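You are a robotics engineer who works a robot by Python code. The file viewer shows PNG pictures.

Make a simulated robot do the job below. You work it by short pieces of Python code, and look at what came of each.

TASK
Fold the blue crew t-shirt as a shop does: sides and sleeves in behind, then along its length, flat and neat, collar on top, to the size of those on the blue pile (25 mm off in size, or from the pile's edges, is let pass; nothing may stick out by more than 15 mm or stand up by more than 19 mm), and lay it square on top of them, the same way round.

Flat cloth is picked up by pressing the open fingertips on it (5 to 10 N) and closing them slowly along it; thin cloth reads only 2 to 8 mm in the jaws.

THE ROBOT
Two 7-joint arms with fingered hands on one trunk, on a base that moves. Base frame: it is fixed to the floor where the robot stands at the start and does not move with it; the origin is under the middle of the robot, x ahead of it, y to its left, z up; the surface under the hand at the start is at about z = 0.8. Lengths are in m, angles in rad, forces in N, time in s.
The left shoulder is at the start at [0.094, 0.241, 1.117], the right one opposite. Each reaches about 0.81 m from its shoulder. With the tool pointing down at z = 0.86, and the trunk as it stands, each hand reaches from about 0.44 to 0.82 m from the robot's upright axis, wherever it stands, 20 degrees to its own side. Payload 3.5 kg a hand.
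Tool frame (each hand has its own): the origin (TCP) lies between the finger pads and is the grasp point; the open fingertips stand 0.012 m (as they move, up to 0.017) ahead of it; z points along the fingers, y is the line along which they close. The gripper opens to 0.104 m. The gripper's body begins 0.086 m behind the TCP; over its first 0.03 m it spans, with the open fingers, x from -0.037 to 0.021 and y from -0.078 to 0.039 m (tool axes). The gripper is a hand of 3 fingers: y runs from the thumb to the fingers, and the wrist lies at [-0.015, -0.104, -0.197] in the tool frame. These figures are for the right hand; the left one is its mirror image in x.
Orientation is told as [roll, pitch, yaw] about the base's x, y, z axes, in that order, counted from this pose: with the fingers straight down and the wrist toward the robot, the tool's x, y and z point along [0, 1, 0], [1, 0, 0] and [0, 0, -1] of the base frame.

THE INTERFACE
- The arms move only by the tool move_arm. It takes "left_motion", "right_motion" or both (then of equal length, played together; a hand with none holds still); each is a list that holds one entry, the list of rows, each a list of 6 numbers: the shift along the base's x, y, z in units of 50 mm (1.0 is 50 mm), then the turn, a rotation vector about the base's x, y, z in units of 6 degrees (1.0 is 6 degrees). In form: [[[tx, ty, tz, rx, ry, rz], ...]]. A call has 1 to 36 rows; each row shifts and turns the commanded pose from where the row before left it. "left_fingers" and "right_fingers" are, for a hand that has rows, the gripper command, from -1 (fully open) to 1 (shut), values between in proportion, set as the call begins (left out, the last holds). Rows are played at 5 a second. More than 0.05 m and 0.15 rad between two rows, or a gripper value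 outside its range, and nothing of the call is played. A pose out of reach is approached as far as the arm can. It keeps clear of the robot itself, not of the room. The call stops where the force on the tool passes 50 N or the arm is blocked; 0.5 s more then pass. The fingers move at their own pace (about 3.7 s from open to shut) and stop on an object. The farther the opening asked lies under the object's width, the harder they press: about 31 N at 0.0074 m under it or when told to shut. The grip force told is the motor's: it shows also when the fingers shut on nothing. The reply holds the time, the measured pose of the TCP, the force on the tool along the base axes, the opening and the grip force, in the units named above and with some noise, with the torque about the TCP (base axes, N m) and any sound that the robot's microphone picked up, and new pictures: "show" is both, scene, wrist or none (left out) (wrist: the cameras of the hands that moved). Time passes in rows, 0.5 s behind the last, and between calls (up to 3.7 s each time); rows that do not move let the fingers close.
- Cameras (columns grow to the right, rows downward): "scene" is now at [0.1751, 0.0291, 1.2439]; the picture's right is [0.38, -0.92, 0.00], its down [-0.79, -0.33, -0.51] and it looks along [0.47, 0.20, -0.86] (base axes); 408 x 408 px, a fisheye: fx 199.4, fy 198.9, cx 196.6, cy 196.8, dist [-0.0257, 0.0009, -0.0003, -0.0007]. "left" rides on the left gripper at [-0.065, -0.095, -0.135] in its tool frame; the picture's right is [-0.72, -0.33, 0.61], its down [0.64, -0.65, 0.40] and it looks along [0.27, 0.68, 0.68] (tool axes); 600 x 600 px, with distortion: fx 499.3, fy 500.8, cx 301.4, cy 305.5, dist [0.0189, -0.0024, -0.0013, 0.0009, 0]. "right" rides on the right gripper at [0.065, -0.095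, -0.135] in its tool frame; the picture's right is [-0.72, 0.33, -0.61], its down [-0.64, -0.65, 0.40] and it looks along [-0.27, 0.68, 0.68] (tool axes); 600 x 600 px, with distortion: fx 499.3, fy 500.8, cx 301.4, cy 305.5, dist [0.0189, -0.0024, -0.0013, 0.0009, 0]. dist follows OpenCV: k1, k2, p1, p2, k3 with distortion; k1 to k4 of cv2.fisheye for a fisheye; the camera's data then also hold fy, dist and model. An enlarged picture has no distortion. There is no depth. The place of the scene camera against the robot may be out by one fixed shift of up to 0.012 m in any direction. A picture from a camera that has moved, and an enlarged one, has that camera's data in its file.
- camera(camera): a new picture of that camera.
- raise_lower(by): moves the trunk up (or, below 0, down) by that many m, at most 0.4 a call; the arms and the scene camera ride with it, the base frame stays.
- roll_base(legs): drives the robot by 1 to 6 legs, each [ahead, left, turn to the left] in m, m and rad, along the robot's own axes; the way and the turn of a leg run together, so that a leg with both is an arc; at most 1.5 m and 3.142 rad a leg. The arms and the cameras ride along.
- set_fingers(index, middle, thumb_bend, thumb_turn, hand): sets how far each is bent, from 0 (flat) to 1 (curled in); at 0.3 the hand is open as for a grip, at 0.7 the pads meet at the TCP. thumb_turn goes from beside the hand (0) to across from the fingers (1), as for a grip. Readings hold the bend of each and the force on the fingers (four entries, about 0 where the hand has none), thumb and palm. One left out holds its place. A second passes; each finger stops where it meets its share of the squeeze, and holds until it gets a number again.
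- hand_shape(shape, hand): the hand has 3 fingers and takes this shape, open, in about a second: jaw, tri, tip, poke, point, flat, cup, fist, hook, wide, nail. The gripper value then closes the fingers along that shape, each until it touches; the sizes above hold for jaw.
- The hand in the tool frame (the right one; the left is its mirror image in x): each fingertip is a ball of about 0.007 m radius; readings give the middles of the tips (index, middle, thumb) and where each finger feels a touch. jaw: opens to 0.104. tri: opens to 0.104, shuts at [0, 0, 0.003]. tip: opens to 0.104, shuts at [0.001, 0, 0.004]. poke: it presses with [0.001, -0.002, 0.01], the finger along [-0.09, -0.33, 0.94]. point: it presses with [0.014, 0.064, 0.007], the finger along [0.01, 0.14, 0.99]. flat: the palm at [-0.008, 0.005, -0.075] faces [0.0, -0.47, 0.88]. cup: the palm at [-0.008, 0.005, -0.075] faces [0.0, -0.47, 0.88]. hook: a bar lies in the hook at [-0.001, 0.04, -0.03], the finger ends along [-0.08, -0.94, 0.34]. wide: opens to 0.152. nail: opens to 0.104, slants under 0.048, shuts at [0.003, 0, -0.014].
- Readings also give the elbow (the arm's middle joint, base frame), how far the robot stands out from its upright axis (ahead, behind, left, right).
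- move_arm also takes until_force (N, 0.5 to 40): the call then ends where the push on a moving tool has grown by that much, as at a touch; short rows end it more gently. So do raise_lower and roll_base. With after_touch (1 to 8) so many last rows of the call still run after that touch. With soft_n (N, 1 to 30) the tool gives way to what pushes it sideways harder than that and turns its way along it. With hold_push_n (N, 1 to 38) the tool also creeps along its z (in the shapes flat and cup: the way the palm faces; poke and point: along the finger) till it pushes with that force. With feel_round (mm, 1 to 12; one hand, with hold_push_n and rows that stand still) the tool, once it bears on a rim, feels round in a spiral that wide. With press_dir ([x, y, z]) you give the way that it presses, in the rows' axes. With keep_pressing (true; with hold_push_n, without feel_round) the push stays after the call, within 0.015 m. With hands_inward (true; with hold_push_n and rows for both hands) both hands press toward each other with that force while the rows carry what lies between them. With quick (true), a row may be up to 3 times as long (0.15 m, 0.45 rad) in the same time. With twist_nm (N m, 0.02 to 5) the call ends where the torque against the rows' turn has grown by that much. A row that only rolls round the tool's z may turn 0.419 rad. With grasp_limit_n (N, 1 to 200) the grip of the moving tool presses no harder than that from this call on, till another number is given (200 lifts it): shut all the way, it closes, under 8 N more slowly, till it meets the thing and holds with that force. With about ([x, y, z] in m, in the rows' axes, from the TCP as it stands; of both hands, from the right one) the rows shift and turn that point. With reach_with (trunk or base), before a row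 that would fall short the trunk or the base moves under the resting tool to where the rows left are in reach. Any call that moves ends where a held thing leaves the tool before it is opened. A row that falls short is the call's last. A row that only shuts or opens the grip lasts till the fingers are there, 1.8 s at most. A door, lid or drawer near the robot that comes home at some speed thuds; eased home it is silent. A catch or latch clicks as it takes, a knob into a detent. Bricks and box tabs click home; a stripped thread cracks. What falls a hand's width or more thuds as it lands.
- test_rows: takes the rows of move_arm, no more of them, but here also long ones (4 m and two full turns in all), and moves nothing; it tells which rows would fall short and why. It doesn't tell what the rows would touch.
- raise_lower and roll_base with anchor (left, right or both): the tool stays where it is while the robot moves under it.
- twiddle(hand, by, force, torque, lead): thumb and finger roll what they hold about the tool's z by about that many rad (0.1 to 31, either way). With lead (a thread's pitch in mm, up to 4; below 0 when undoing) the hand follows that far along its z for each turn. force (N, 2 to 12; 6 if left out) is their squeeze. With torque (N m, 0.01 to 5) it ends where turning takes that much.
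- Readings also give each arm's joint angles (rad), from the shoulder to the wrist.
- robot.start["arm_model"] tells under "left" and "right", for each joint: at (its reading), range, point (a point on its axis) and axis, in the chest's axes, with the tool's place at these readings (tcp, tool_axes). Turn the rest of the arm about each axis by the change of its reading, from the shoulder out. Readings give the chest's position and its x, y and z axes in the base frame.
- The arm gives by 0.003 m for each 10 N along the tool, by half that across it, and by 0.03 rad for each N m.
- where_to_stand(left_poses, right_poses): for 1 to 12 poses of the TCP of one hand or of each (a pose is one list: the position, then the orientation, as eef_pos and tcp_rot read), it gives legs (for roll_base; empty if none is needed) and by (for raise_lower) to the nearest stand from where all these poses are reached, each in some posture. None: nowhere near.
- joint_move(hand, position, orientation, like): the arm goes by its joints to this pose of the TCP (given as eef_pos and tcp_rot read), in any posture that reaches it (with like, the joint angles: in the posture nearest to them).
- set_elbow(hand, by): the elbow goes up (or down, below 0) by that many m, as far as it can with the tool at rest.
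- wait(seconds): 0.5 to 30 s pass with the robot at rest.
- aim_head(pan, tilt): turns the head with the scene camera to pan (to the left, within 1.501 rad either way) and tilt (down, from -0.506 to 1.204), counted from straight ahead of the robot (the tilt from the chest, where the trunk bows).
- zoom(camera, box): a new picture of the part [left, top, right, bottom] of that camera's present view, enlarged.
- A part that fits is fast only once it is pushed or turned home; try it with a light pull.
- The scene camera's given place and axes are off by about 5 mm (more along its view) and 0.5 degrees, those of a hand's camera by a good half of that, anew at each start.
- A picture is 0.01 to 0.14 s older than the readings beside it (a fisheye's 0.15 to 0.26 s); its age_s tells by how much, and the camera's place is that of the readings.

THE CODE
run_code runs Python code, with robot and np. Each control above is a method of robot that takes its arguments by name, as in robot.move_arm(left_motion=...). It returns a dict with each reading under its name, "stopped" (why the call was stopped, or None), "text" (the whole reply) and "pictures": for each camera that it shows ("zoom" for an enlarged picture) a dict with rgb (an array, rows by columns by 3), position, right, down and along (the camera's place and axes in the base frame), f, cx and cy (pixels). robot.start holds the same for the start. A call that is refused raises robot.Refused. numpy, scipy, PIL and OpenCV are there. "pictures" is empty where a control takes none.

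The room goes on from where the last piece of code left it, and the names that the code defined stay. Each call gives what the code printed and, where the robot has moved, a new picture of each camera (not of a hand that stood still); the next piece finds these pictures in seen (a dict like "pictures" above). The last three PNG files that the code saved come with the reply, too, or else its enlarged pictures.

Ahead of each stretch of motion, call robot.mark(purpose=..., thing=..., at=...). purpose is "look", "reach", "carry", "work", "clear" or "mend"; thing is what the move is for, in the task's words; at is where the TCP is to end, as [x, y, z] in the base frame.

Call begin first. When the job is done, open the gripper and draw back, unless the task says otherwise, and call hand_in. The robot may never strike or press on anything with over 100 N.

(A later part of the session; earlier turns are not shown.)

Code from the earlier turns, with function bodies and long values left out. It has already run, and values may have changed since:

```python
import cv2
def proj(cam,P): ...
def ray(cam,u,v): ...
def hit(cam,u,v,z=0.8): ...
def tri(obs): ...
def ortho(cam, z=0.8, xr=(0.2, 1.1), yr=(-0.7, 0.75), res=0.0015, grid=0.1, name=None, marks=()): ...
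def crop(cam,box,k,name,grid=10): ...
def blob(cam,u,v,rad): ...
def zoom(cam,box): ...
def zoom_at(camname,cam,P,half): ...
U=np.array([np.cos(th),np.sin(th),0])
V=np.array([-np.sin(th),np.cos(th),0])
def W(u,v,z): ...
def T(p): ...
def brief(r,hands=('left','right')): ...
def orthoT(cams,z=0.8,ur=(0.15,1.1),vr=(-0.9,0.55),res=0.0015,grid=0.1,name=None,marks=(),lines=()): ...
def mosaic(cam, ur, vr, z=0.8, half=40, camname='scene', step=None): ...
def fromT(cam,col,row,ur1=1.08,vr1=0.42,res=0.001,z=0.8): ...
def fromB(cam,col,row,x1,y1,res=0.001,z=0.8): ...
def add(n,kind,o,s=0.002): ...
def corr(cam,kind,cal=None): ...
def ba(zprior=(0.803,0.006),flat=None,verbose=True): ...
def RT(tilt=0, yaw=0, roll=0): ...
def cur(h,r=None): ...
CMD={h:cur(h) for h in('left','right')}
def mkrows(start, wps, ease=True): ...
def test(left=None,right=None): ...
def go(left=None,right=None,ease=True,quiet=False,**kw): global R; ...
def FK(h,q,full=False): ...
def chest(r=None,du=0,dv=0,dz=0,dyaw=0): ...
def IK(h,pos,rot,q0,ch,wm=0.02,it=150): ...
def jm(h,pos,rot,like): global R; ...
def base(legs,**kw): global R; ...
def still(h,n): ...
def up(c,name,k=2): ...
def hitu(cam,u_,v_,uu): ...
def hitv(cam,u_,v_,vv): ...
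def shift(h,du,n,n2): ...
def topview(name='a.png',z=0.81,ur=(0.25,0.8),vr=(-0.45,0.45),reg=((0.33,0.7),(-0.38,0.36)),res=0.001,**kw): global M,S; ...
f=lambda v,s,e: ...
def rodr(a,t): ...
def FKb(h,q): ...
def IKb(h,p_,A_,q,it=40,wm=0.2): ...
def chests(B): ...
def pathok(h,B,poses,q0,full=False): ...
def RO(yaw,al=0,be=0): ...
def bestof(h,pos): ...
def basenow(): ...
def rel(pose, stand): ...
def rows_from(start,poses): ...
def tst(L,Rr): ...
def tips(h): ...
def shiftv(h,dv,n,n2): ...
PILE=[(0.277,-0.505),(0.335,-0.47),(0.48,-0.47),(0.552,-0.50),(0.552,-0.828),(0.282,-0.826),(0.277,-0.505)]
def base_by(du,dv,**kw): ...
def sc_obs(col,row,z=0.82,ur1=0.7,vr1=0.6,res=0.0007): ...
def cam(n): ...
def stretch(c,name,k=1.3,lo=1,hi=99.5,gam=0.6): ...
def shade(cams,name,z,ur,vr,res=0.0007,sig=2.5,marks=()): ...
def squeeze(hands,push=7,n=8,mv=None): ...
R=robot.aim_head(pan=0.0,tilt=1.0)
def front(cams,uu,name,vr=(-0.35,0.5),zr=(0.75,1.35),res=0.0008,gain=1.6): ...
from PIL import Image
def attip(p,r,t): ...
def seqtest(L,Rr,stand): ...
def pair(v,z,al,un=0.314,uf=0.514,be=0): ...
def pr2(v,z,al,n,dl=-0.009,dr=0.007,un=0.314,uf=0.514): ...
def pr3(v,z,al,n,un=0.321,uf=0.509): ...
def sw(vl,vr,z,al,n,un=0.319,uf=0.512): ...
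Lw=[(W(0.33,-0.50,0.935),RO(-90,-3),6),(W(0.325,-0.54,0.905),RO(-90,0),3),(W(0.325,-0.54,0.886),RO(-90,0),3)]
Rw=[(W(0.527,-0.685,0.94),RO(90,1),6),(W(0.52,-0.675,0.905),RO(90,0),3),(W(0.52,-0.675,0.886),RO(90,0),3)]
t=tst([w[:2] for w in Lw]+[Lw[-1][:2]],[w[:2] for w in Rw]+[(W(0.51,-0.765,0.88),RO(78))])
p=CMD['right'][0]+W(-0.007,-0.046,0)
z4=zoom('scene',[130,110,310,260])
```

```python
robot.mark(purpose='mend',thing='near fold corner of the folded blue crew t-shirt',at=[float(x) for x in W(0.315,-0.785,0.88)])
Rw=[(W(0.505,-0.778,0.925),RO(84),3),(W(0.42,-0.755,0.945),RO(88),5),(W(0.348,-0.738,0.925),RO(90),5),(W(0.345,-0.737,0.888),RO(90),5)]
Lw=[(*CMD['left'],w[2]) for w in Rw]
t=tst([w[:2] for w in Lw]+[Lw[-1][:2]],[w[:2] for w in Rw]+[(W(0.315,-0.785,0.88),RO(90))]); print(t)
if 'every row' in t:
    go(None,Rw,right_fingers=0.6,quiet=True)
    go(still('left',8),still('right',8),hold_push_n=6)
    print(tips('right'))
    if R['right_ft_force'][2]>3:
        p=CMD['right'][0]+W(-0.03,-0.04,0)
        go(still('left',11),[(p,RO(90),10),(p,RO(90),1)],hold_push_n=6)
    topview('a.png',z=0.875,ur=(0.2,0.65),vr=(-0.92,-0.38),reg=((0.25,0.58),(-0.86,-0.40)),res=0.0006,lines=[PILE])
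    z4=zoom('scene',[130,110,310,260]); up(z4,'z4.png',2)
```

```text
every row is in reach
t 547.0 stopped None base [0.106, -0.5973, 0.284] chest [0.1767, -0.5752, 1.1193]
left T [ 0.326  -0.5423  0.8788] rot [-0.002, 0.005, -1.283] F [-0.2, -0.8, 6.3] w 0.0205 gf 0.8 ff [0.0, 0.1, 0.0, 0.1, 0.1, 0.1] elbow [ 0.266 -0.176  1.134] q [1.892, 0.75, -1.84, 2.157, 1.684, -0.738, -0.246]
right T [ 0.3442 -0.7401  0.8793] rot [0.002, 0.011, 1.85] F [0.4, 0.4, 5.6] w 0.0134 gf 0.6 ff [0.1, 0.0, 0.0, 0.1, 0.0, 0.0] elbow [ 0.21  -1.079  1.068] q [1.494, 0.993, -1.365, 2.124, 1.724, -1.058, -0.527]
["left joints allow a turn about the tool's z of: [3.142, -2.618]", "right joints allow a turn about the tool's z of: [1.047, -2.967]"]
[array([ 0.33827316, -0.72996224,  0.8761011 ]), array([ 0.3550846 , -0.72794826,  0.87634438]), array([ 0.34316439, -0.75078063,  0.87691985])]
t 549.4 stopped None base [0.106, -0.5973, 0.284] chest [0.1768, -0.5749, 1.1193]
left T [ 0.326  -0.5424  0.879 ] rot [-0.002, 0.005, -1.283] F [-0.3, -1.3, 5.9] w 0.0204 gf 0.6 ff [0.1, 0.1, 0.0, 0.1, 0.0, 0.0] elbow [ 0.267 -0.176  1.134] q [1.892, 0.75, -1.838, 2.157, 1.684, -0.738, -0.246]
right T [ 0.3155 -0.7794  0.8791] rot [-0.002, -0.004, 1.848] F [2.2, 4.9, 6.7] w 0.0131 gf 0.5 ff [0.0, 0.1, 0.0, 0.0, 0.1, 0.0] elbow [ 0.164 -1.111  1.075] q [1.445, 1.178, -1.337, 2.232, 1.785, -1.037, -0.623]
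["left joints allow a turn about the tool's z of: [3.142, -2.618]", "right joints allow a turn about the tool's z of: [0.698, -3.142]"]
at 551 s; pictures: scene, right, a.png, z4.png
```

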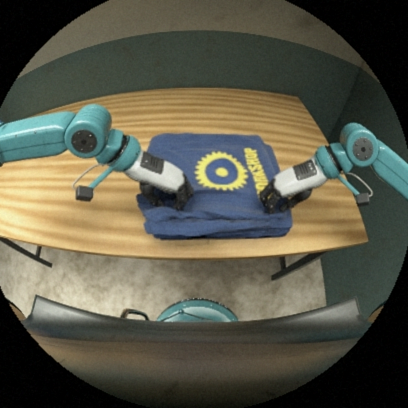

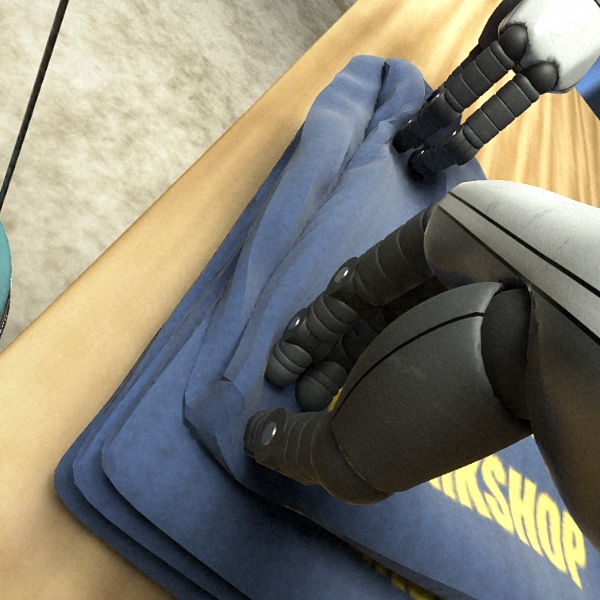

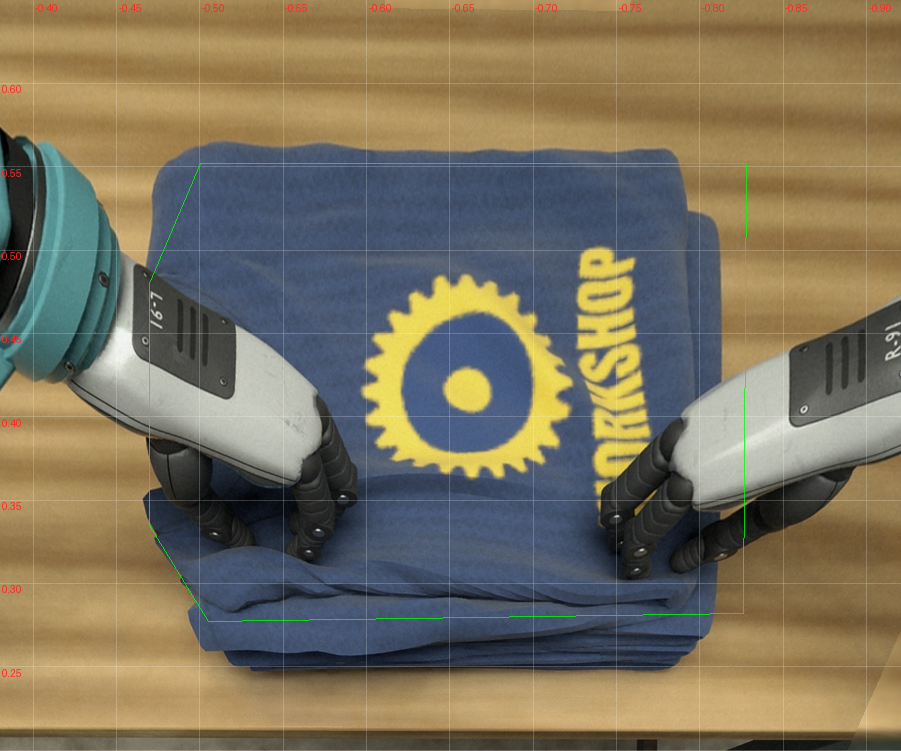

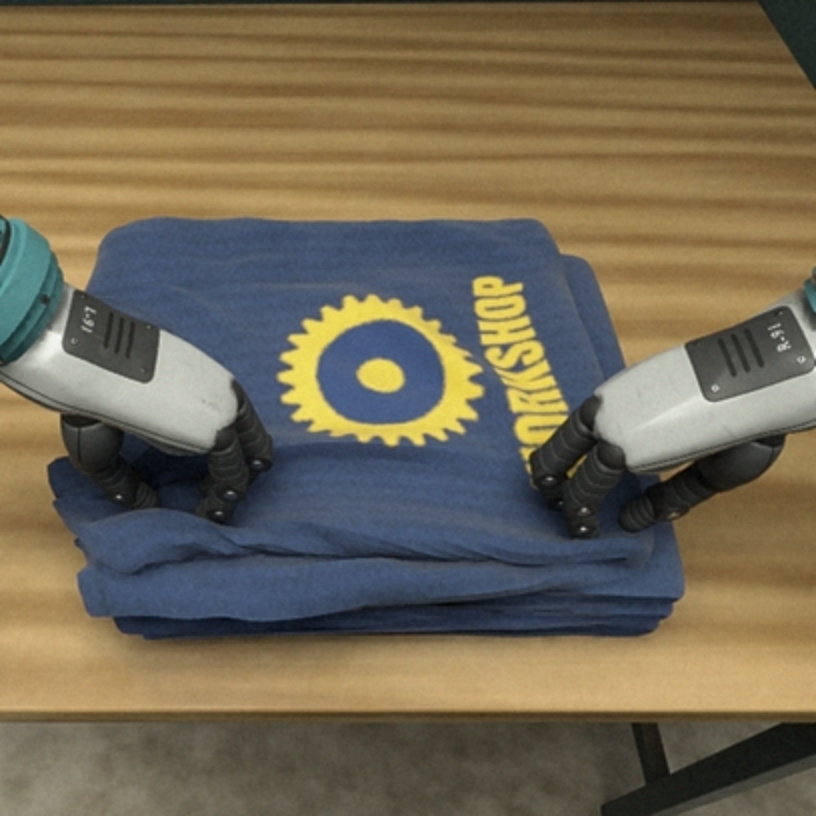

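```python
robot.mark(purpose='look',thing='folded blue crew t-shirt on the pile',at=[float(x) for x in W(0.42,-0.37,0.93)])
Lw=[(W(0.326,-0.54,0.925),RO(-90),3),(W(0.38,-0.45,0.945),RO(-90,-6),5),(W(0.43,-0.37,0.925),RO(-90,-10),5)]
Rw=[(W(0.316,-0.779,0.925),RO(90),3),(W(0.35,-0.84,0.945),RO(90,5),5),(W(0.385,-0.90,0.93),RO(90,10),5)]
t=tst([w[:2] for w in Lw],[w[:2] for w in Rw]); print(t)
if 'every row' in t:
    go(Lw,Rw)
    z4=zoom('scene',[120,110,310,260]); up(z4,'z4.png',2)
    topview('a.png',z=0.875,ur=(0.2,0.65),vr=(-0.92,-0.38),reg=((0.25,0.58),(-0.86,-0.40)),res=0.0006,lines=[PILE])
```

```text
every row is in reach
t 553.8 stopped None base [0.106, -0.5973, 0.284] chest [0.1774, -0.575, 1.1187]
left T [ 0.429  -0.3685  0.9223] rot [0.0, -0.171, -1.29] F [-0.4, -0.2, -0.4] w 0.031 gf 0.0 ff [0.1, 0.1, 0.0, 0.0, 0.0, 0.0] elbow [ 0.194 -0.108  1.111] q [1.765, 1.086, -1.6, 1.651, 2.307, -1.14, -1.197]
right T [ 0.3837 -0.901   0.927 ] rot [0.004, -0.174, 1.861] F [0.0, -0.1, 0.3] w 0.0217 gf 0.1 ff [0.0, 0.1, 0.1, 0.1, 0.1, 0.0] elbow [ 0.135 -1.125  1.086] q [1.407, 1.29, -1.155, 1.731, 2.243, -1.328, -1.227]
["left joints allow a turn about the tool's z of: [2.269, -4.014]", "right joints allow a turn about the tool's z of: [3.665, -2.269]"]
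at 554 s; pictures: scene, right, left, z4.png, a.png
```

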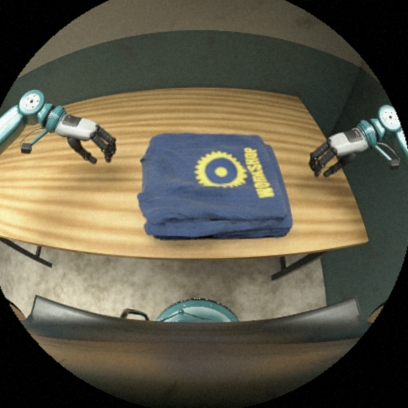

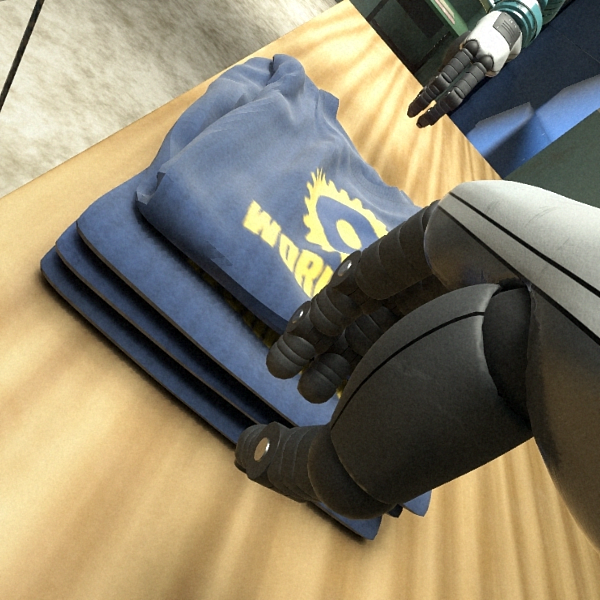

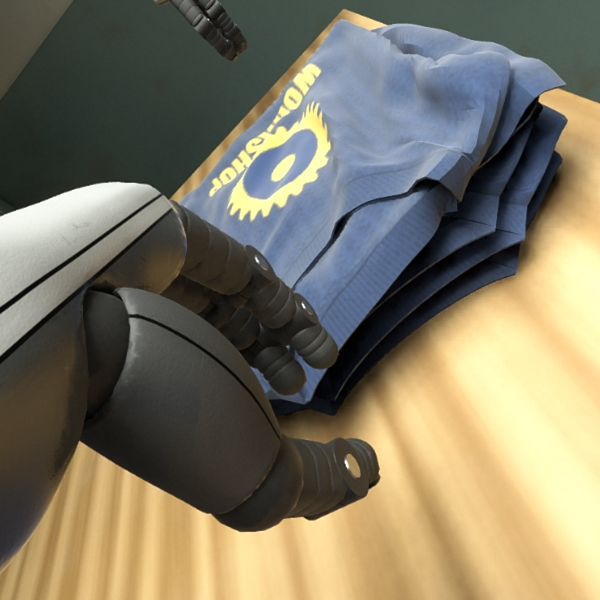

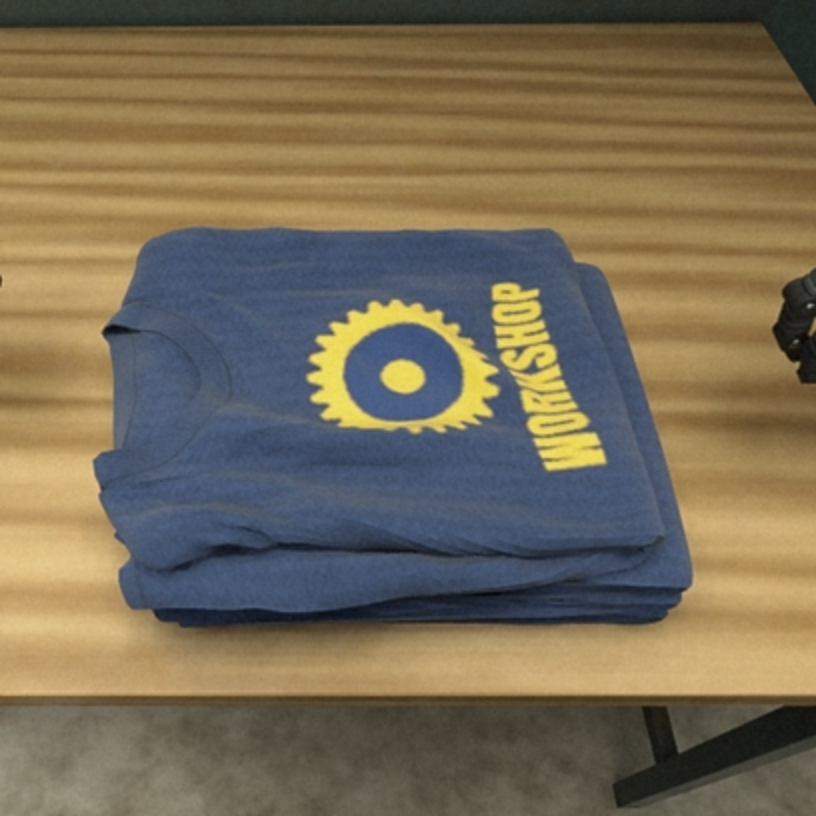

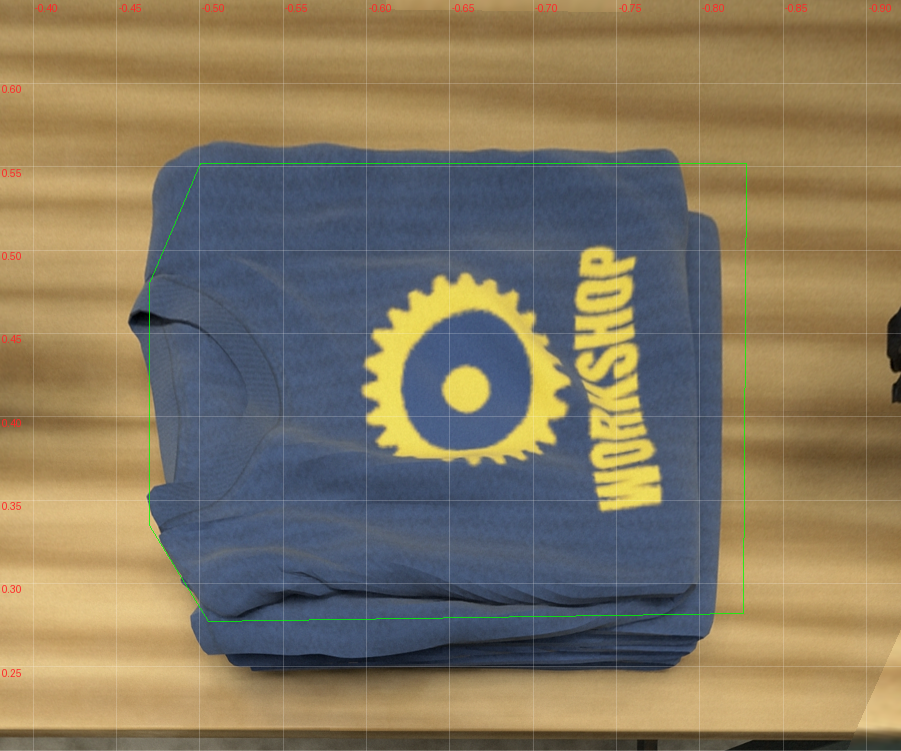

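```python
import time
def tiles(camname,ur=(0.25,0.58),vr=(-0.85,-0.44),z=0.875,navg=2):
    c0=cam(camname); half=34 if camname=='scene' else 75
    A,B=np.meshgrid(np.linspace(*ur,30),np.linspace(*vr,30)); P=A[...,None]*U+B[...,None]*V; P[...,2]=z
    uv=proj(c0,P).reshape(-1,2); n=c0['rgb'].shape[0]
    uv=uv[(uv[:,0]>0)&(uv[:,0]<n)&(uv[:,1]>0)&(uv[:,1]<n)]
    st=int(half*1.7); x0,y0=uv.min(0)-3; cells=sorted(set((int((a-x0)//st),int((b-y0)//st)) for a,b in uv)); out=[]
    for i,j in cells:
        cx=x0+(i+.5)*st; cy=y0+(j+.5)*st
        xa=int(np.clip(cx-half,0,n-2*half)); ya=int(np.clip(cy-half,0,n-2*half))
        zs=[zoom(camname,[xa,ya,xa+2*half,ya+2*half]) for _ in range(navg)]
        c=corr(zs[0],camname); c['rgb']=np.mean([q['rgb'] for q in zs],0).astype(np.float32); out.append(c)
    return out
def gridP(ur,vr,res):
    us=np.arange(ur[1],ur[0],-res); vs=np.arange(vr[1],vr[0],-res); A,B=np.meshgrid(us,vs,indexing='ij'); return A,B
def orthoG(ts,A,B,Z,off=(0,0)):
    # grey log image + validity from tiles, for surface Z
    P=(A+off[0])[...,None]*U+(B+off[1])[...,None]*V; P[...,2]=Z
    im=np.zeros(A.shape,np.float32); w=np.zeros(A.shape,np.float32); blue=np.zeros(A.shape,np.float32)
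    for c in ts:
        if 'g' not in c:
            g=np.log(c['rgb'].sum(2)+8).astype(np.float32); c['g']=g-cv2.GaussianBlur(g,(0,0),14)
            r_,g_,b_=[cv2.GaussianBlur(c['rgb'][...,k],(0,0),2) for k in range(3)]
            c['m']=(((b_>1.18*r_))|((r_>1.6*b_)&(g_>0.80*r_))).astype(np.float32)
        d=P-np.asarray(c['position']); zc=d@c['along']; x=(c['f']*(d@c['right'])/zc+c['cx']).astype(np.float32); y=(c['f']*(d@c['down'])/zc+c['cy']).astype(np.float32)
        n=c['g'].shape[0]; ww=np.clip(np.minimum(np.minimum(x,n-1-x),np.minimum(y,n-1-y))/20,0,1)*(zc>0)
        if ww.max()==0: continue
        ww=(ww*cv2.remap(c['m'],x,y,cv2.INTER_LINEAR)).astype(np.float32)
        im+=ww*cv2.remap(c['g'],x,y,cv2.INTER_LINEAR); w+=ww
    return im/np.maximum(w,1e-3),(w>0.3).astype(np.float32)
t0=time.time()
TS={k:tiles(k) for k in ('scene','left','right')}
print({k:len(v) for k,v in TS.items()},time.time()-t0, TS['scene'][0].keys())
A,B=gridP((0.24,0.59),(-0.86,-0.43),0.0006)
ims=[]
for k in TS:
    g,m=orthoG(TS[k],A,B,0.878); ims.append(np.clip(128+g*m*900,0,255).astype(np.uint8))
Image.fromarray(np.hstack(ims)).save('g.png')
```

```text
{'scene': 8, 'left': 13, 'right': 13} 26.803319454193115 dict_keys(['position', 'right', 'down', 'along', 'f', 'cx', 'cy', 'age_s', 'rgb'])
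at 554 s; pictures: none, as the robot has not moved
```

```python
Image.fromarray(np.hstack(ims)).convert('RGB').resize((1600,435)).save('g2.png')
```

```text
at 554 s; pictures: g2.png
```

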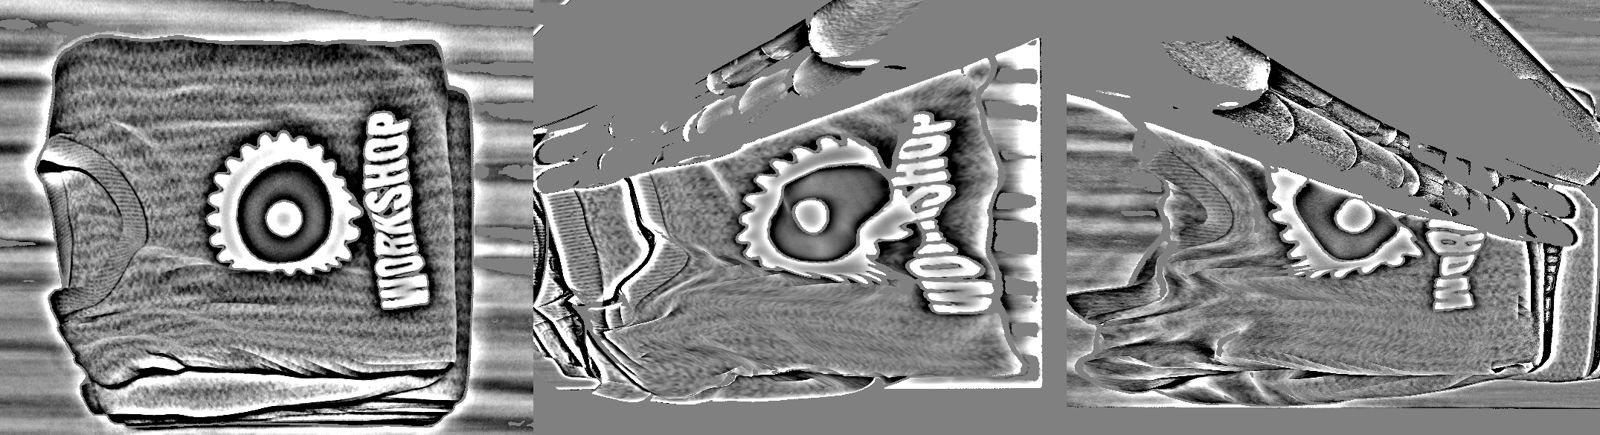

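```python
z1=zoom('left',[370,10,590,230]); up(z1,'z1.png',1)
z2=zoom('right',[120,40,350,270]); up(z2,'z2.png',1)
z3=zoom('scene',[130,175,215,250]); up(z3,'z3.png',2)
```

```text
at 554 s; pictures: z1.png, z2.png, z3.png
```

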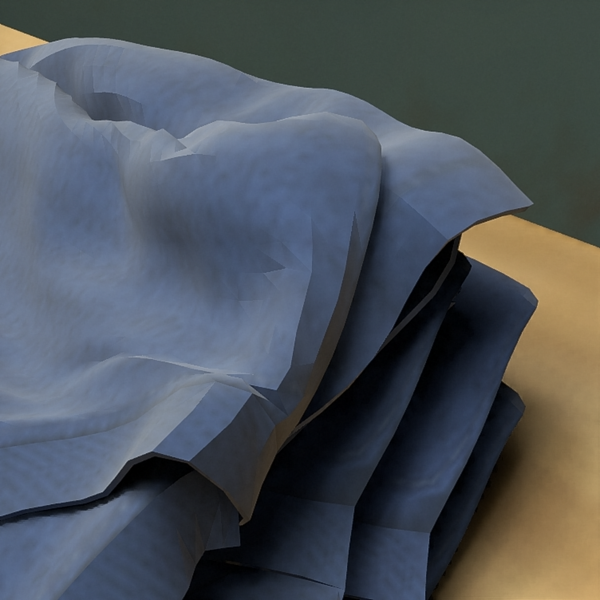

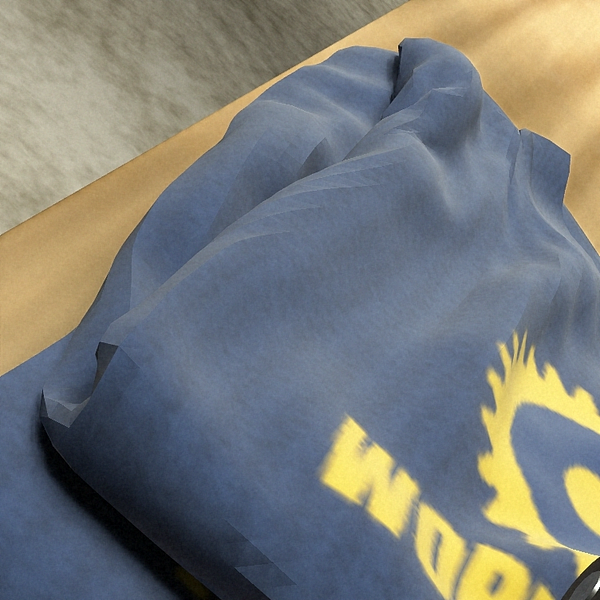

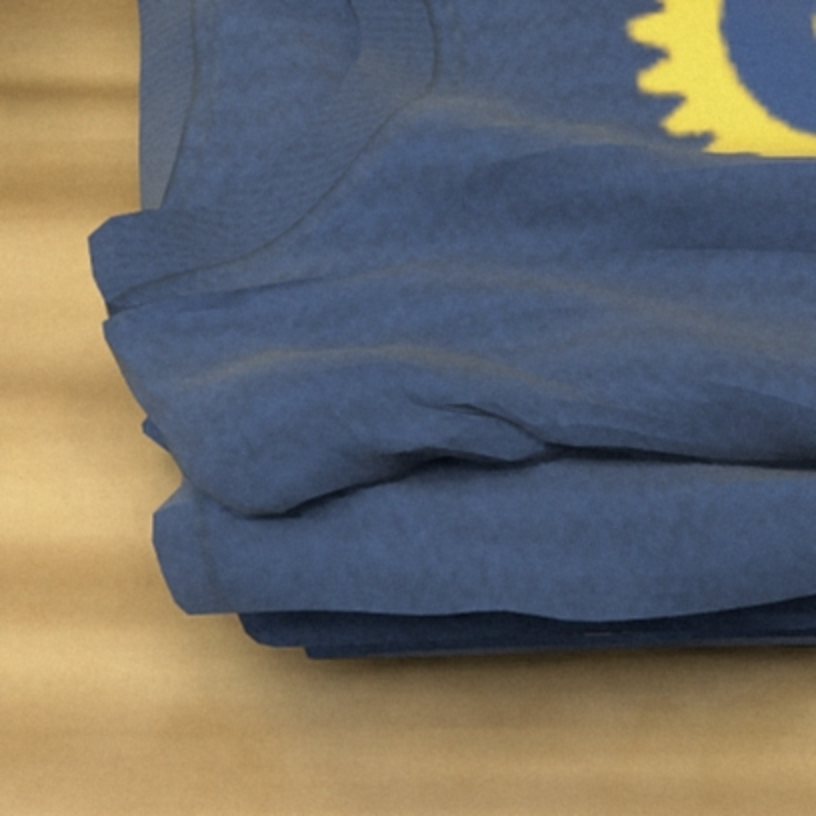

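```python
zs=zoom('scene',[235,170,305,245]); czs=corr(zs,'scene'); up(zs,'zs.png',2)
zr=zoom('right',[20,130,260,370]); czr=corr(zr,'right'); up(zr,'zr.png',1)
cz1=corr(z1,'left'); cz2=corr(z2,'right'); cz3=corr(z3,'scene')
for nm,obs in [('hem near corner',[(cz1,533,205),(cz3,94,306)]),('near neck tip',[(cz1,245,520),(cz3,45,119)]),('near neck/shoulder seam',[(cz1,283,420),(cz3,53,161)]),('near shoulder corner',[(cz1,372,128),(cz3,130,256)]),('front neck bottom',[(corr(cam('left'),'left'),333,228),(cz3,178,20)])]:
    P,e=tri(obs); print(nm,T(P).round(3),np.round(e,4))
```

```text
hem near corner [ 0.263 -0.501  0.86 ] [0.0002 0.0002]
near neck tip [ 0.347 -0.468  0.876] [0.004 0.004]
near neck/shoulder seam [ 0.327 -0.477  0.878] [0.0002 0.0002]
near shoulder corner [ 0.275 -0.52   0.886] [0.0004 0.0004]
front neck bottom [ 0.407 -0.528  0.879] [0.0019 0.0019]
at 554 s; pictures: zs.png, zr.png
```

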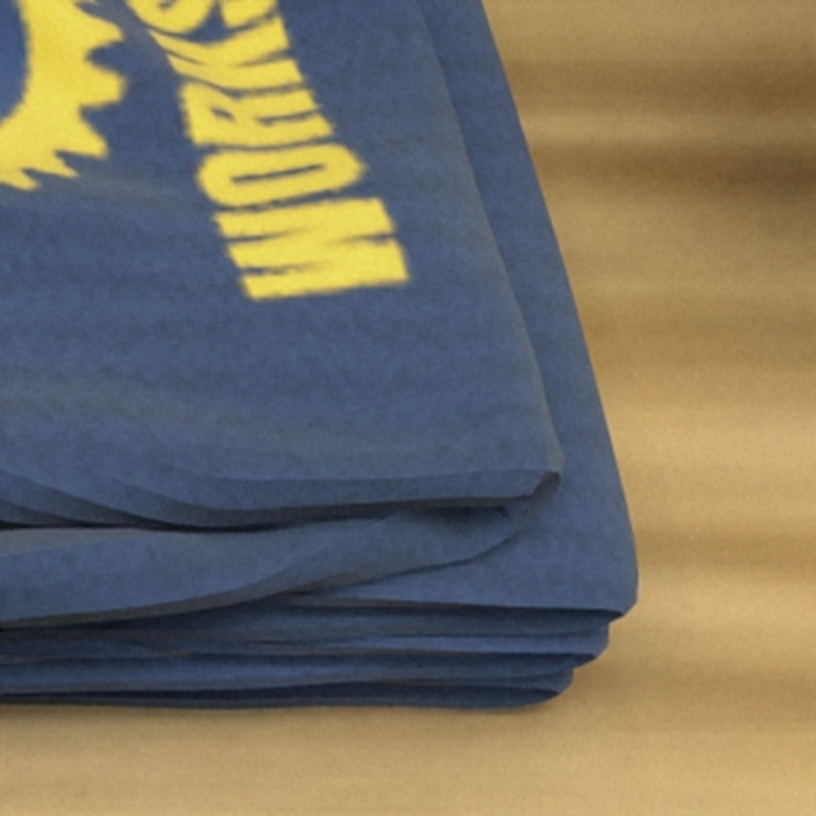

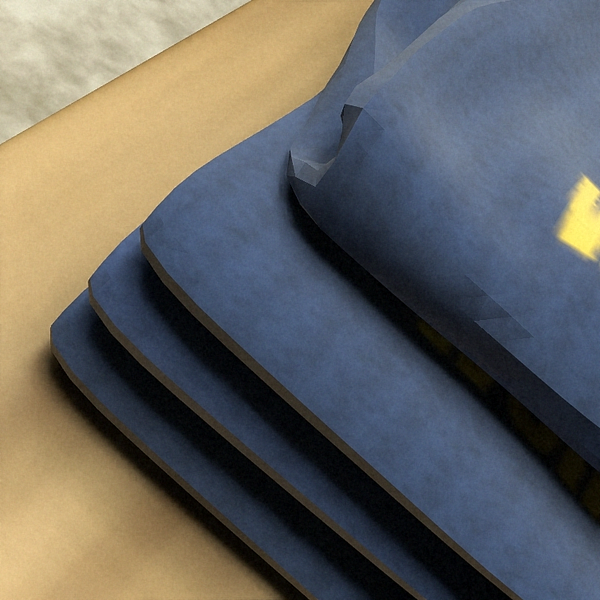

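```python
for nm,obs in [('my upper corner',[(czr,346,106),(czs,275,237)]),('my lower corner',[(czr,290,152),(czs,257,268)]),('pile corner',[(czr,141,228),(czs,313,305)]),('pile2',[(czr,90,283),(czs,298,328)]),('pile3',[(czr,51,330),(czs,280,346)]),('W bottom',[(czr,556,229),(czs,205,140)]),('W top',[(czr,583,175),(czs,125,149)])]:
    P,e=tri(obs); print(nm,T(P).round(3),np.round(e,4))
```

```text
my upper corner [ 0.292 -0.789  0.887] [0.0005 0.0005]
my lower corner [ 0.288 -0.788  0.868] [0.0001 0.0001]
pile corner [ 0.279 -0.817  0.85 ] [0.0002 0.0002]
pile2 [ 0.277 -0.818  0.83 ] [0.0001 0.0001]
pile3 [ 0.275 -0.818  0.81 ] [0. 0.]
W bottom [ 0.341 -0.771  0.887] [0.0007 0.0007]
W top [ 0.339 -0.737  0.883] [0.0007 0.0007]
at 554 s; pictures: none, as the robot has not moved
```

```python
robot.mark(purpose='mend',thing='fold end of the folded blue crew t-shirt',at=[float(x) for x in W(0.335,-0.79,0.89)])
Lw=[(W(0.40,-0.50,0.955),RO(-90,-4),6),(W(0.345,-0.72,0.95),RO(-90,7),8),(W(0.336,-0.783,0.915),RO(-90,10),5)]
Rw=[(W(0.42,-0.89,0.945),RO(90,10),6),(W(0.485,-0.81,0.945),RO(90,10),8),(W(0.494,-0.773,0.915),RO(90,10),5)]
t=tst([w[:2] for w in Lw]+[(W(0.336,-0.783,0.875),RO(-90,10)),(W(0.336,-0.80,0.89),RO(-90,10))],[w[:2] for w in Rw]+[(W(0.494,-0.773,0.875),RO(90,10)),(W(0.494,-0.80,0.89),RO(90,10))]); print(t)
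if 'every row' in t:
    go(Lw,Rw,left_fingers=0.25,right_fingers=0.25)
    L=cam('left'); Rr=cam('right'); cl=corr(L,'left'); cr=corr(Rr,'right')
    tl=tips('left'); tr=tips('right'); print(tl,tr)
    orthoT([cr],z=0.873,ur=(0.25,0.6),vr=(-0.87,-0.65),res=0.0004,grid=0.02,name='r.png',marks=tr+tl)
    orthoT([cl],z=0.878,ur=(0.25,0.6),vr=(-0.87,-0.65),res=0.0004,grid=0.02,name='l.png',marks=tr+tl)
```

```text
every row is in reach
t 558.2 stopped None base [0.106, -0.5973, 0.284] chest [0.1773, -0.5749, 1.1184]
left T [ 0.335  -0.782   0.9129] rot [0.0, 0.18, -1.288] F [-0.6, 0.0, 0.4] w 0.038 gf 0.2 ff [0.0, 0.0, 0.1, 0.1, 0.1, 0.1] elbow [ 0.32  -0.437  1.148] q [1.904, -0.161, -1.665, 1.415, 1.712, -1.012, -0.01]
right T [ 0.4932 -0.7736  0.9129] rot [0.002, -0.173, 1.861] F [0.8, -1.1, 0.7] w 0.0398 gf 0.0 ff [0.0, 0.0, 0.0, 0.0, 0.1, 0.0] elbow [ 0.259 -1.032  1.064] q [1.527, 0.77, -1.239, 1.367, 2.075, -1.264, -1.096]
["left joints allow a turn about the tool's z of: [0.698, -1.222]", "right joints allow a turn about the tool's z of: [1.222, -1.92]"]
[array([ 0.32955476, -0.80688799,  0.90419357]), array([ 0.3457556 , -0.80640558,  0.9041847 ]), array([ 0.33574291, -0.75480854,  0.91509532])] [array([ 0.48753574, -0.74723638,  0.91336486]), array([ 0.50383442, -0.74668428,  0.91422408]), array([ 0.49343466, -0.79931671,  0.90485596])]
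at 558 s; pictures: scene, right, left, r.png, l.png
```

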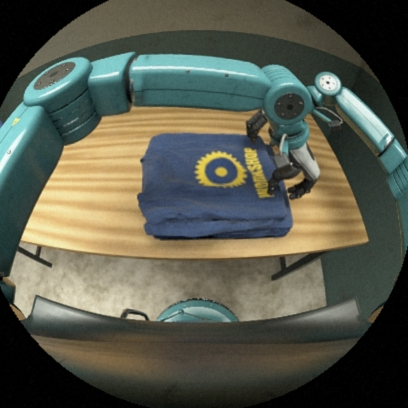

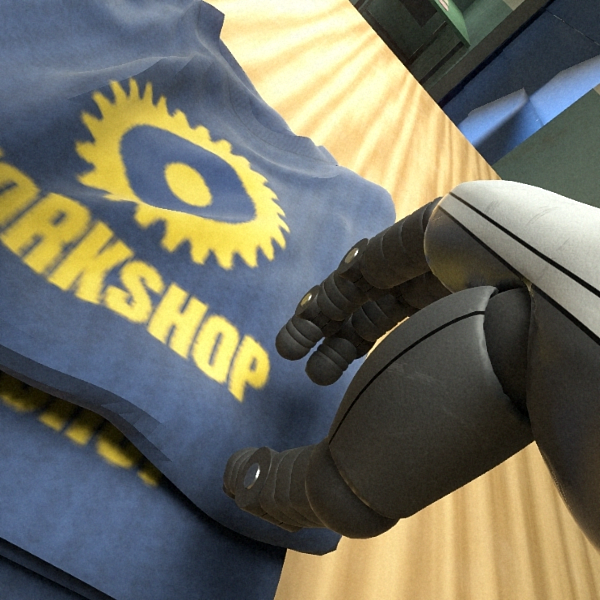

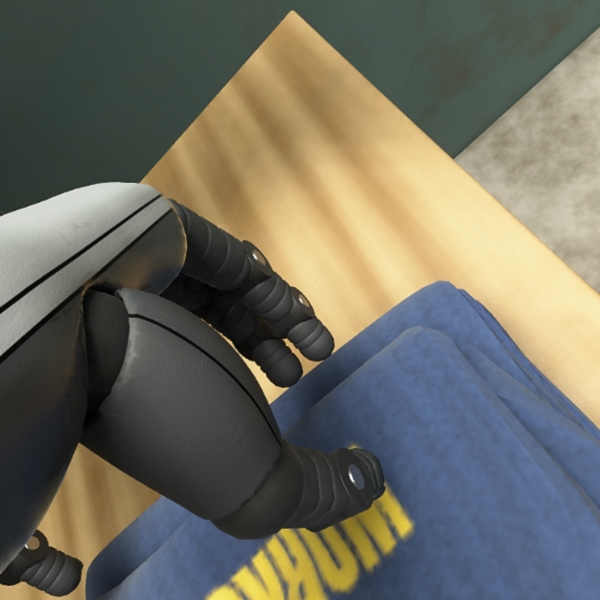

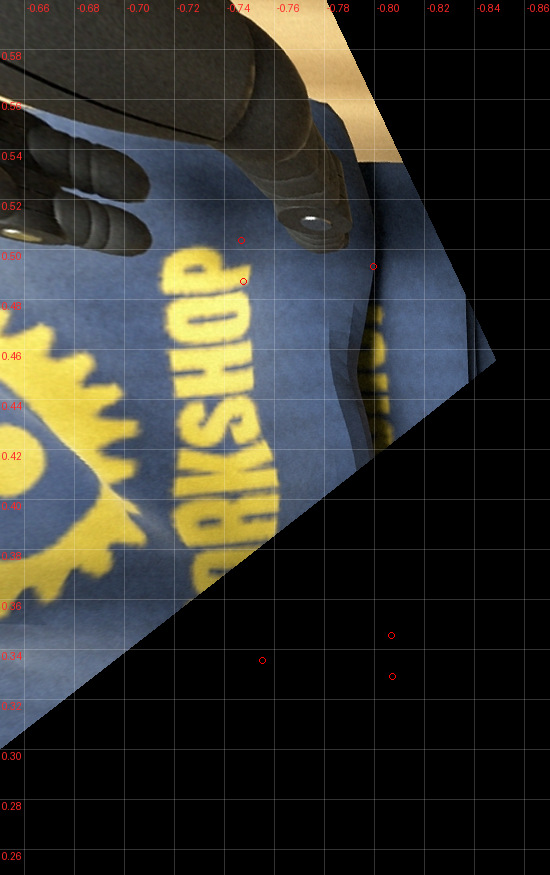

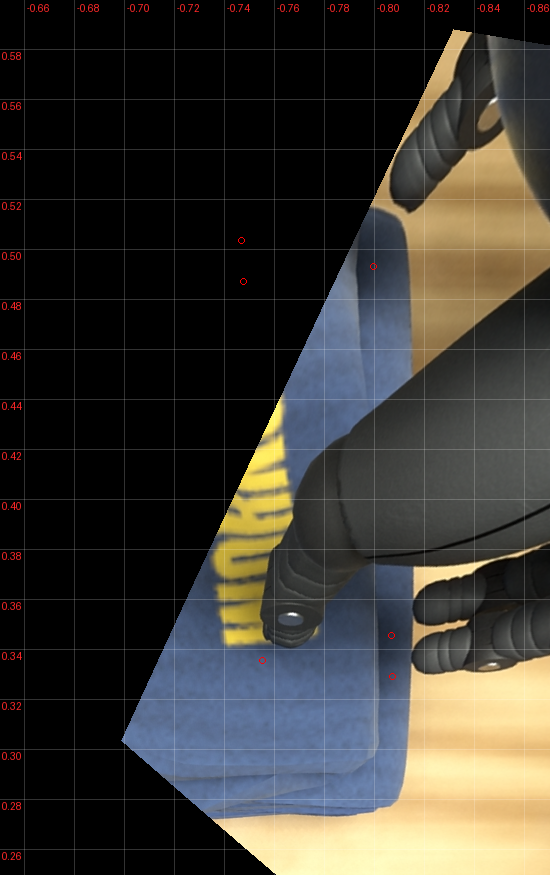

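```python
go([(W(0.336,-0.788,0.90),RO(-90,10),2),(W(0.336,-0.788,0.879),RO(-90,10),3)],[(W(0.494,-0.781,0.90),RO(90,10),2),(W(0.494,-0.781,0.879),RO(90,10),3)],quiet=True)
go(still('left',5),still('right',5),hold_push_n=4)
print(tips('left'),tips('right'))
go(shiftv('left',0.012,6,4),shiftv('right',0.012,6,4),ease=False,hold_push_n=4,left_fingers=1.0,right_fingers=1.0,grasp_limit_n=12)
print(tips('left'),tips('right'))
z4=zoom('scene',[215,110,335,250]); up(z4,'z4.png',2)
```

```text
t 561.2 stopped None base [0.106, -0.5973, 0.284] chest [0.1771, -0.5749, 1.1191]
left T [ 0.3355 -0.7863  0.8745] rot [0.0, 0.18, -1.286] F [-0.7, 0.0, 2.6] w 0.0397 gf 0.1 ff [1.6, 0.0, 0.0, 0.1, 0.1, 0.0] elbow [ 0.32  -0.442  1.103] q [1.745, -0.173, -1.627, 1.389, 1.55, -1.051, -0.009]
right T [ 0.4928 -0.7816  0.8751] rot [0.002, -0.174, 1.861] F [1.6, -0.6, 2.4] w 0.0401 gf 0.1 ff [0.1, 0.0, 0.0, 0.0, 0.0, 0.0] elbow [ 0.254 -1.034  1.052] q [1.47, 0.778, -1.274, 1.339, 2.084, -1.216, -1.182]
["left joints allow a turn about the tool's z of: [0.698, -1.222]", "right joints allow a turn about the tool's z of: [1.222, -1.92]"]
[array([ 0.33011365, -0.81121518,  0.86579357]), array([ 0.34631349, -0.81070037,  0.8657847 ]), array([ 0.33549743, -0.75851547,  0.87670436])] [array([ 0.48586904, -0.75513137,  0.87541416]), array([ 0.50346886, -0.75470536,  0.87645095]), array([ 0.49306905, -0.80732841,  0.86703027])]
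t 563.7 stopped None base [0.1059, -0.5973, 0.284] chest [0.1767, -0.575, 1.1191]
left T [ 0.3342 -0.7747  0.8761] rot [0.002, 0.182, -1.286] F [-0.6, -1.3, 3.8] w 0.0 gf 12.1 ff [0.0, 0.0, 0.0, 0.0, 0.0, 0.1] elbow [ 0.323 -0.43   1.104] q [1.749, -0.133, -1.625, 1.445, 1.543, -1.054, 0.009]
right T [ 0.4926 -0.7699  0.8782] rot [0.0, -0.175, 1.859] F [0.6, 0.3, 4.1] w 0.0 gf 11.9 ff [0.0, 0.0, 0.1, 0.0, 0.0, 0.0] elbow [ 0.257 -1.03   1.052] q [1.475, 0.761, -1.272, 1.351, 2.07, -1.203, -1.15]
["left joints allow a turn about the tool's z of: [0.873, -1.396]", "right joints allow a turn about the tool's z of: [1.222, -1.92]"]
[array([ 0.33229482, -0.77550009,  0.87361706]), array([ 0.34639723, -0.77628524,  0.87238197]), array([ 0.33519375, -0.75840093,  0.8746344 ])] [array([ 0.48339957, -0.76620886,  0.8748993 ]), array([ 0.50348089, -0.76114095,  0.87537595]), array([ 0.49385933, -0.78227339,  0.87235676])]
at 564 s; pictures: scene, right, left, z4.png
```

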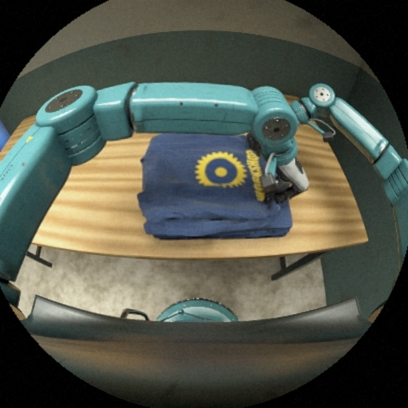

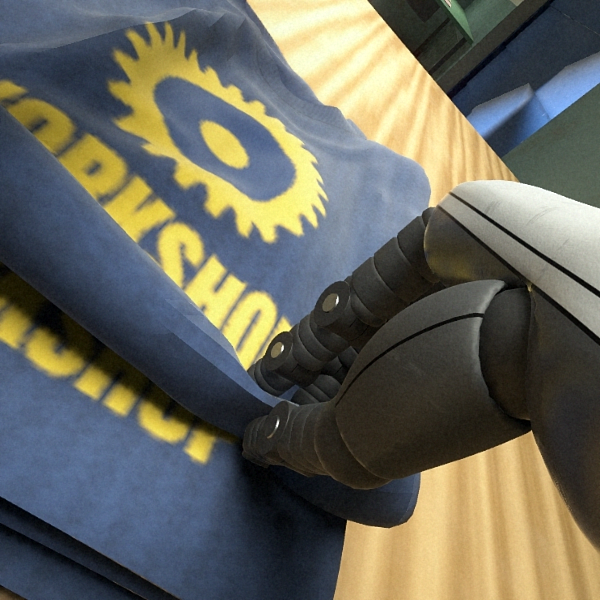

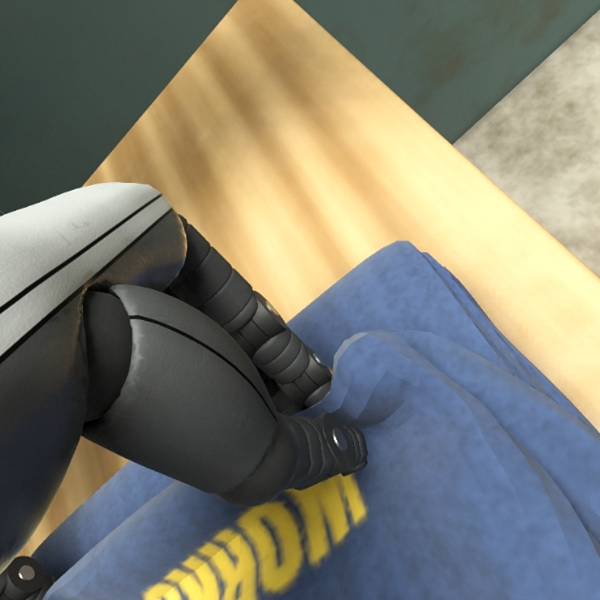

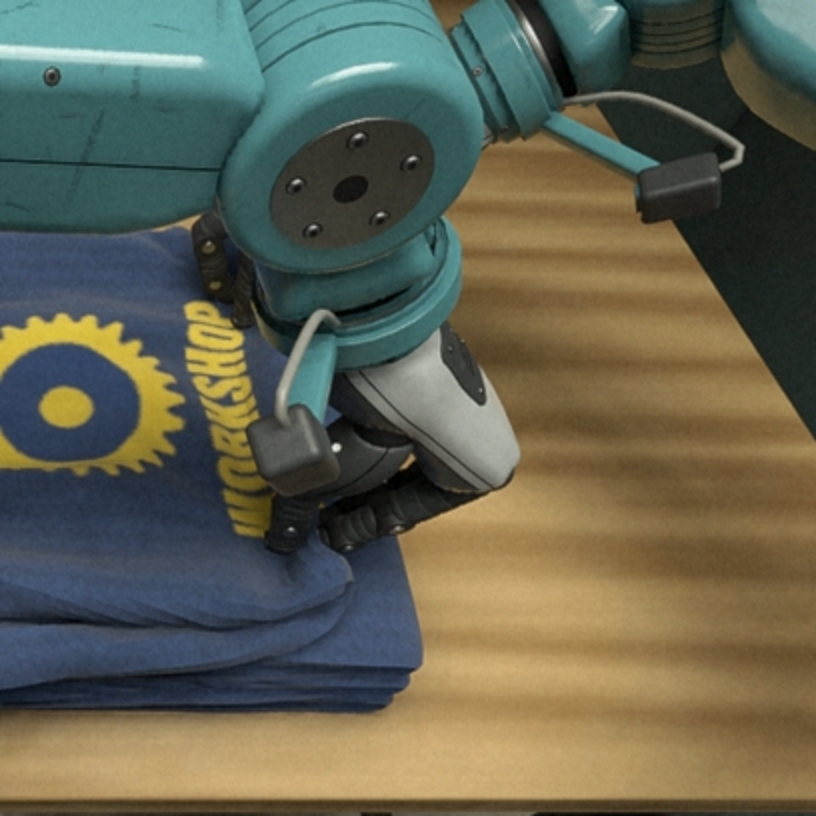

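```python
Lw=[(W(0.3335,-0.780,0.897),RO(-90,12),3),(W(0.332,-0.793,0.903),RO(-90,15),4),(W(0.332,-0.800,0.888),RO(-90,15),4)]
Rw=[(W(0.4935,-0.777,0.899),RO(90,12),3),(W(0.495,-0.795,0.905),RO(90,15),4),(W(0.495,-0.802,0.890),RO(90,15),4)]
t=tst([w[:2] for w in Lw],[w[:2] for w in Rw]); print(t)
if 'every row' in t:
    go(Lw,Rw)
    print(tips('left'),tips('right'))
    topview('a.png',z=0.88,ur=(0.2,0.65),vr=(-0.92,-0.38),reg=((0.25,0.58),(-0.86,-0.40)),res=0.0006,lines=[PILE])
    z4=zoom('scene',[130,110,310,260]); up(z4,'z4.png',2)
```

```text
every row is in reach
t 568.7 stopped None base [0.106, -0.5973, 0.284] chest [0.1772, -0.575, 1.1191]
left T [ 0.3327 -0.7994  0.8863] rot [0.0, 0.26, -1.288] F [0.0, 0.1, 0.3] w 0.0 gf 12.2 ff [0.0, 0.0, 0.1, 0.0, 0.1, 0.0] elbow [ 0.31  -0.472  1.112] q [1.773, -0.281, -1.604, 1.258, 1.59, -1.154, -0.037]
right T [ 0.4947 -0.8019  0.8884] rot [0.002, -0.257, 1.857] F [0.5, 0.5, 1.2] w 0.0 gf 11.8 ff [0.1, 0.1, 0.1, 0.1, 0.0, 0.1] elbow [ 0.245 -1.043  1.047] q [1.429, 0.812, -1.192, 1.288, 2.155, -1.274, -1.262]
["left joints allow a turn about the tool's z of: [0.349, -0.873]", "right joints allow a turn about the tool's z of: [1.396, -1.745]"]
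[array([ 0.33080388, -0.79997644,  0.88376881]), array([ 0.34390428, -0.79975485,  0.88207453]), array([ 0.3337326 , -0.78301288,  0.88610976])] [array([ 0.48550856, -0.79791479,  0.88543385]), array([ 0.5049989 , -0.79321918,  0.88579164]), array([ 0.49583209, -0.81210412,  0.8812652 ])]
at 569 s; pictures: scene, right, left, a.png, z4.png
```

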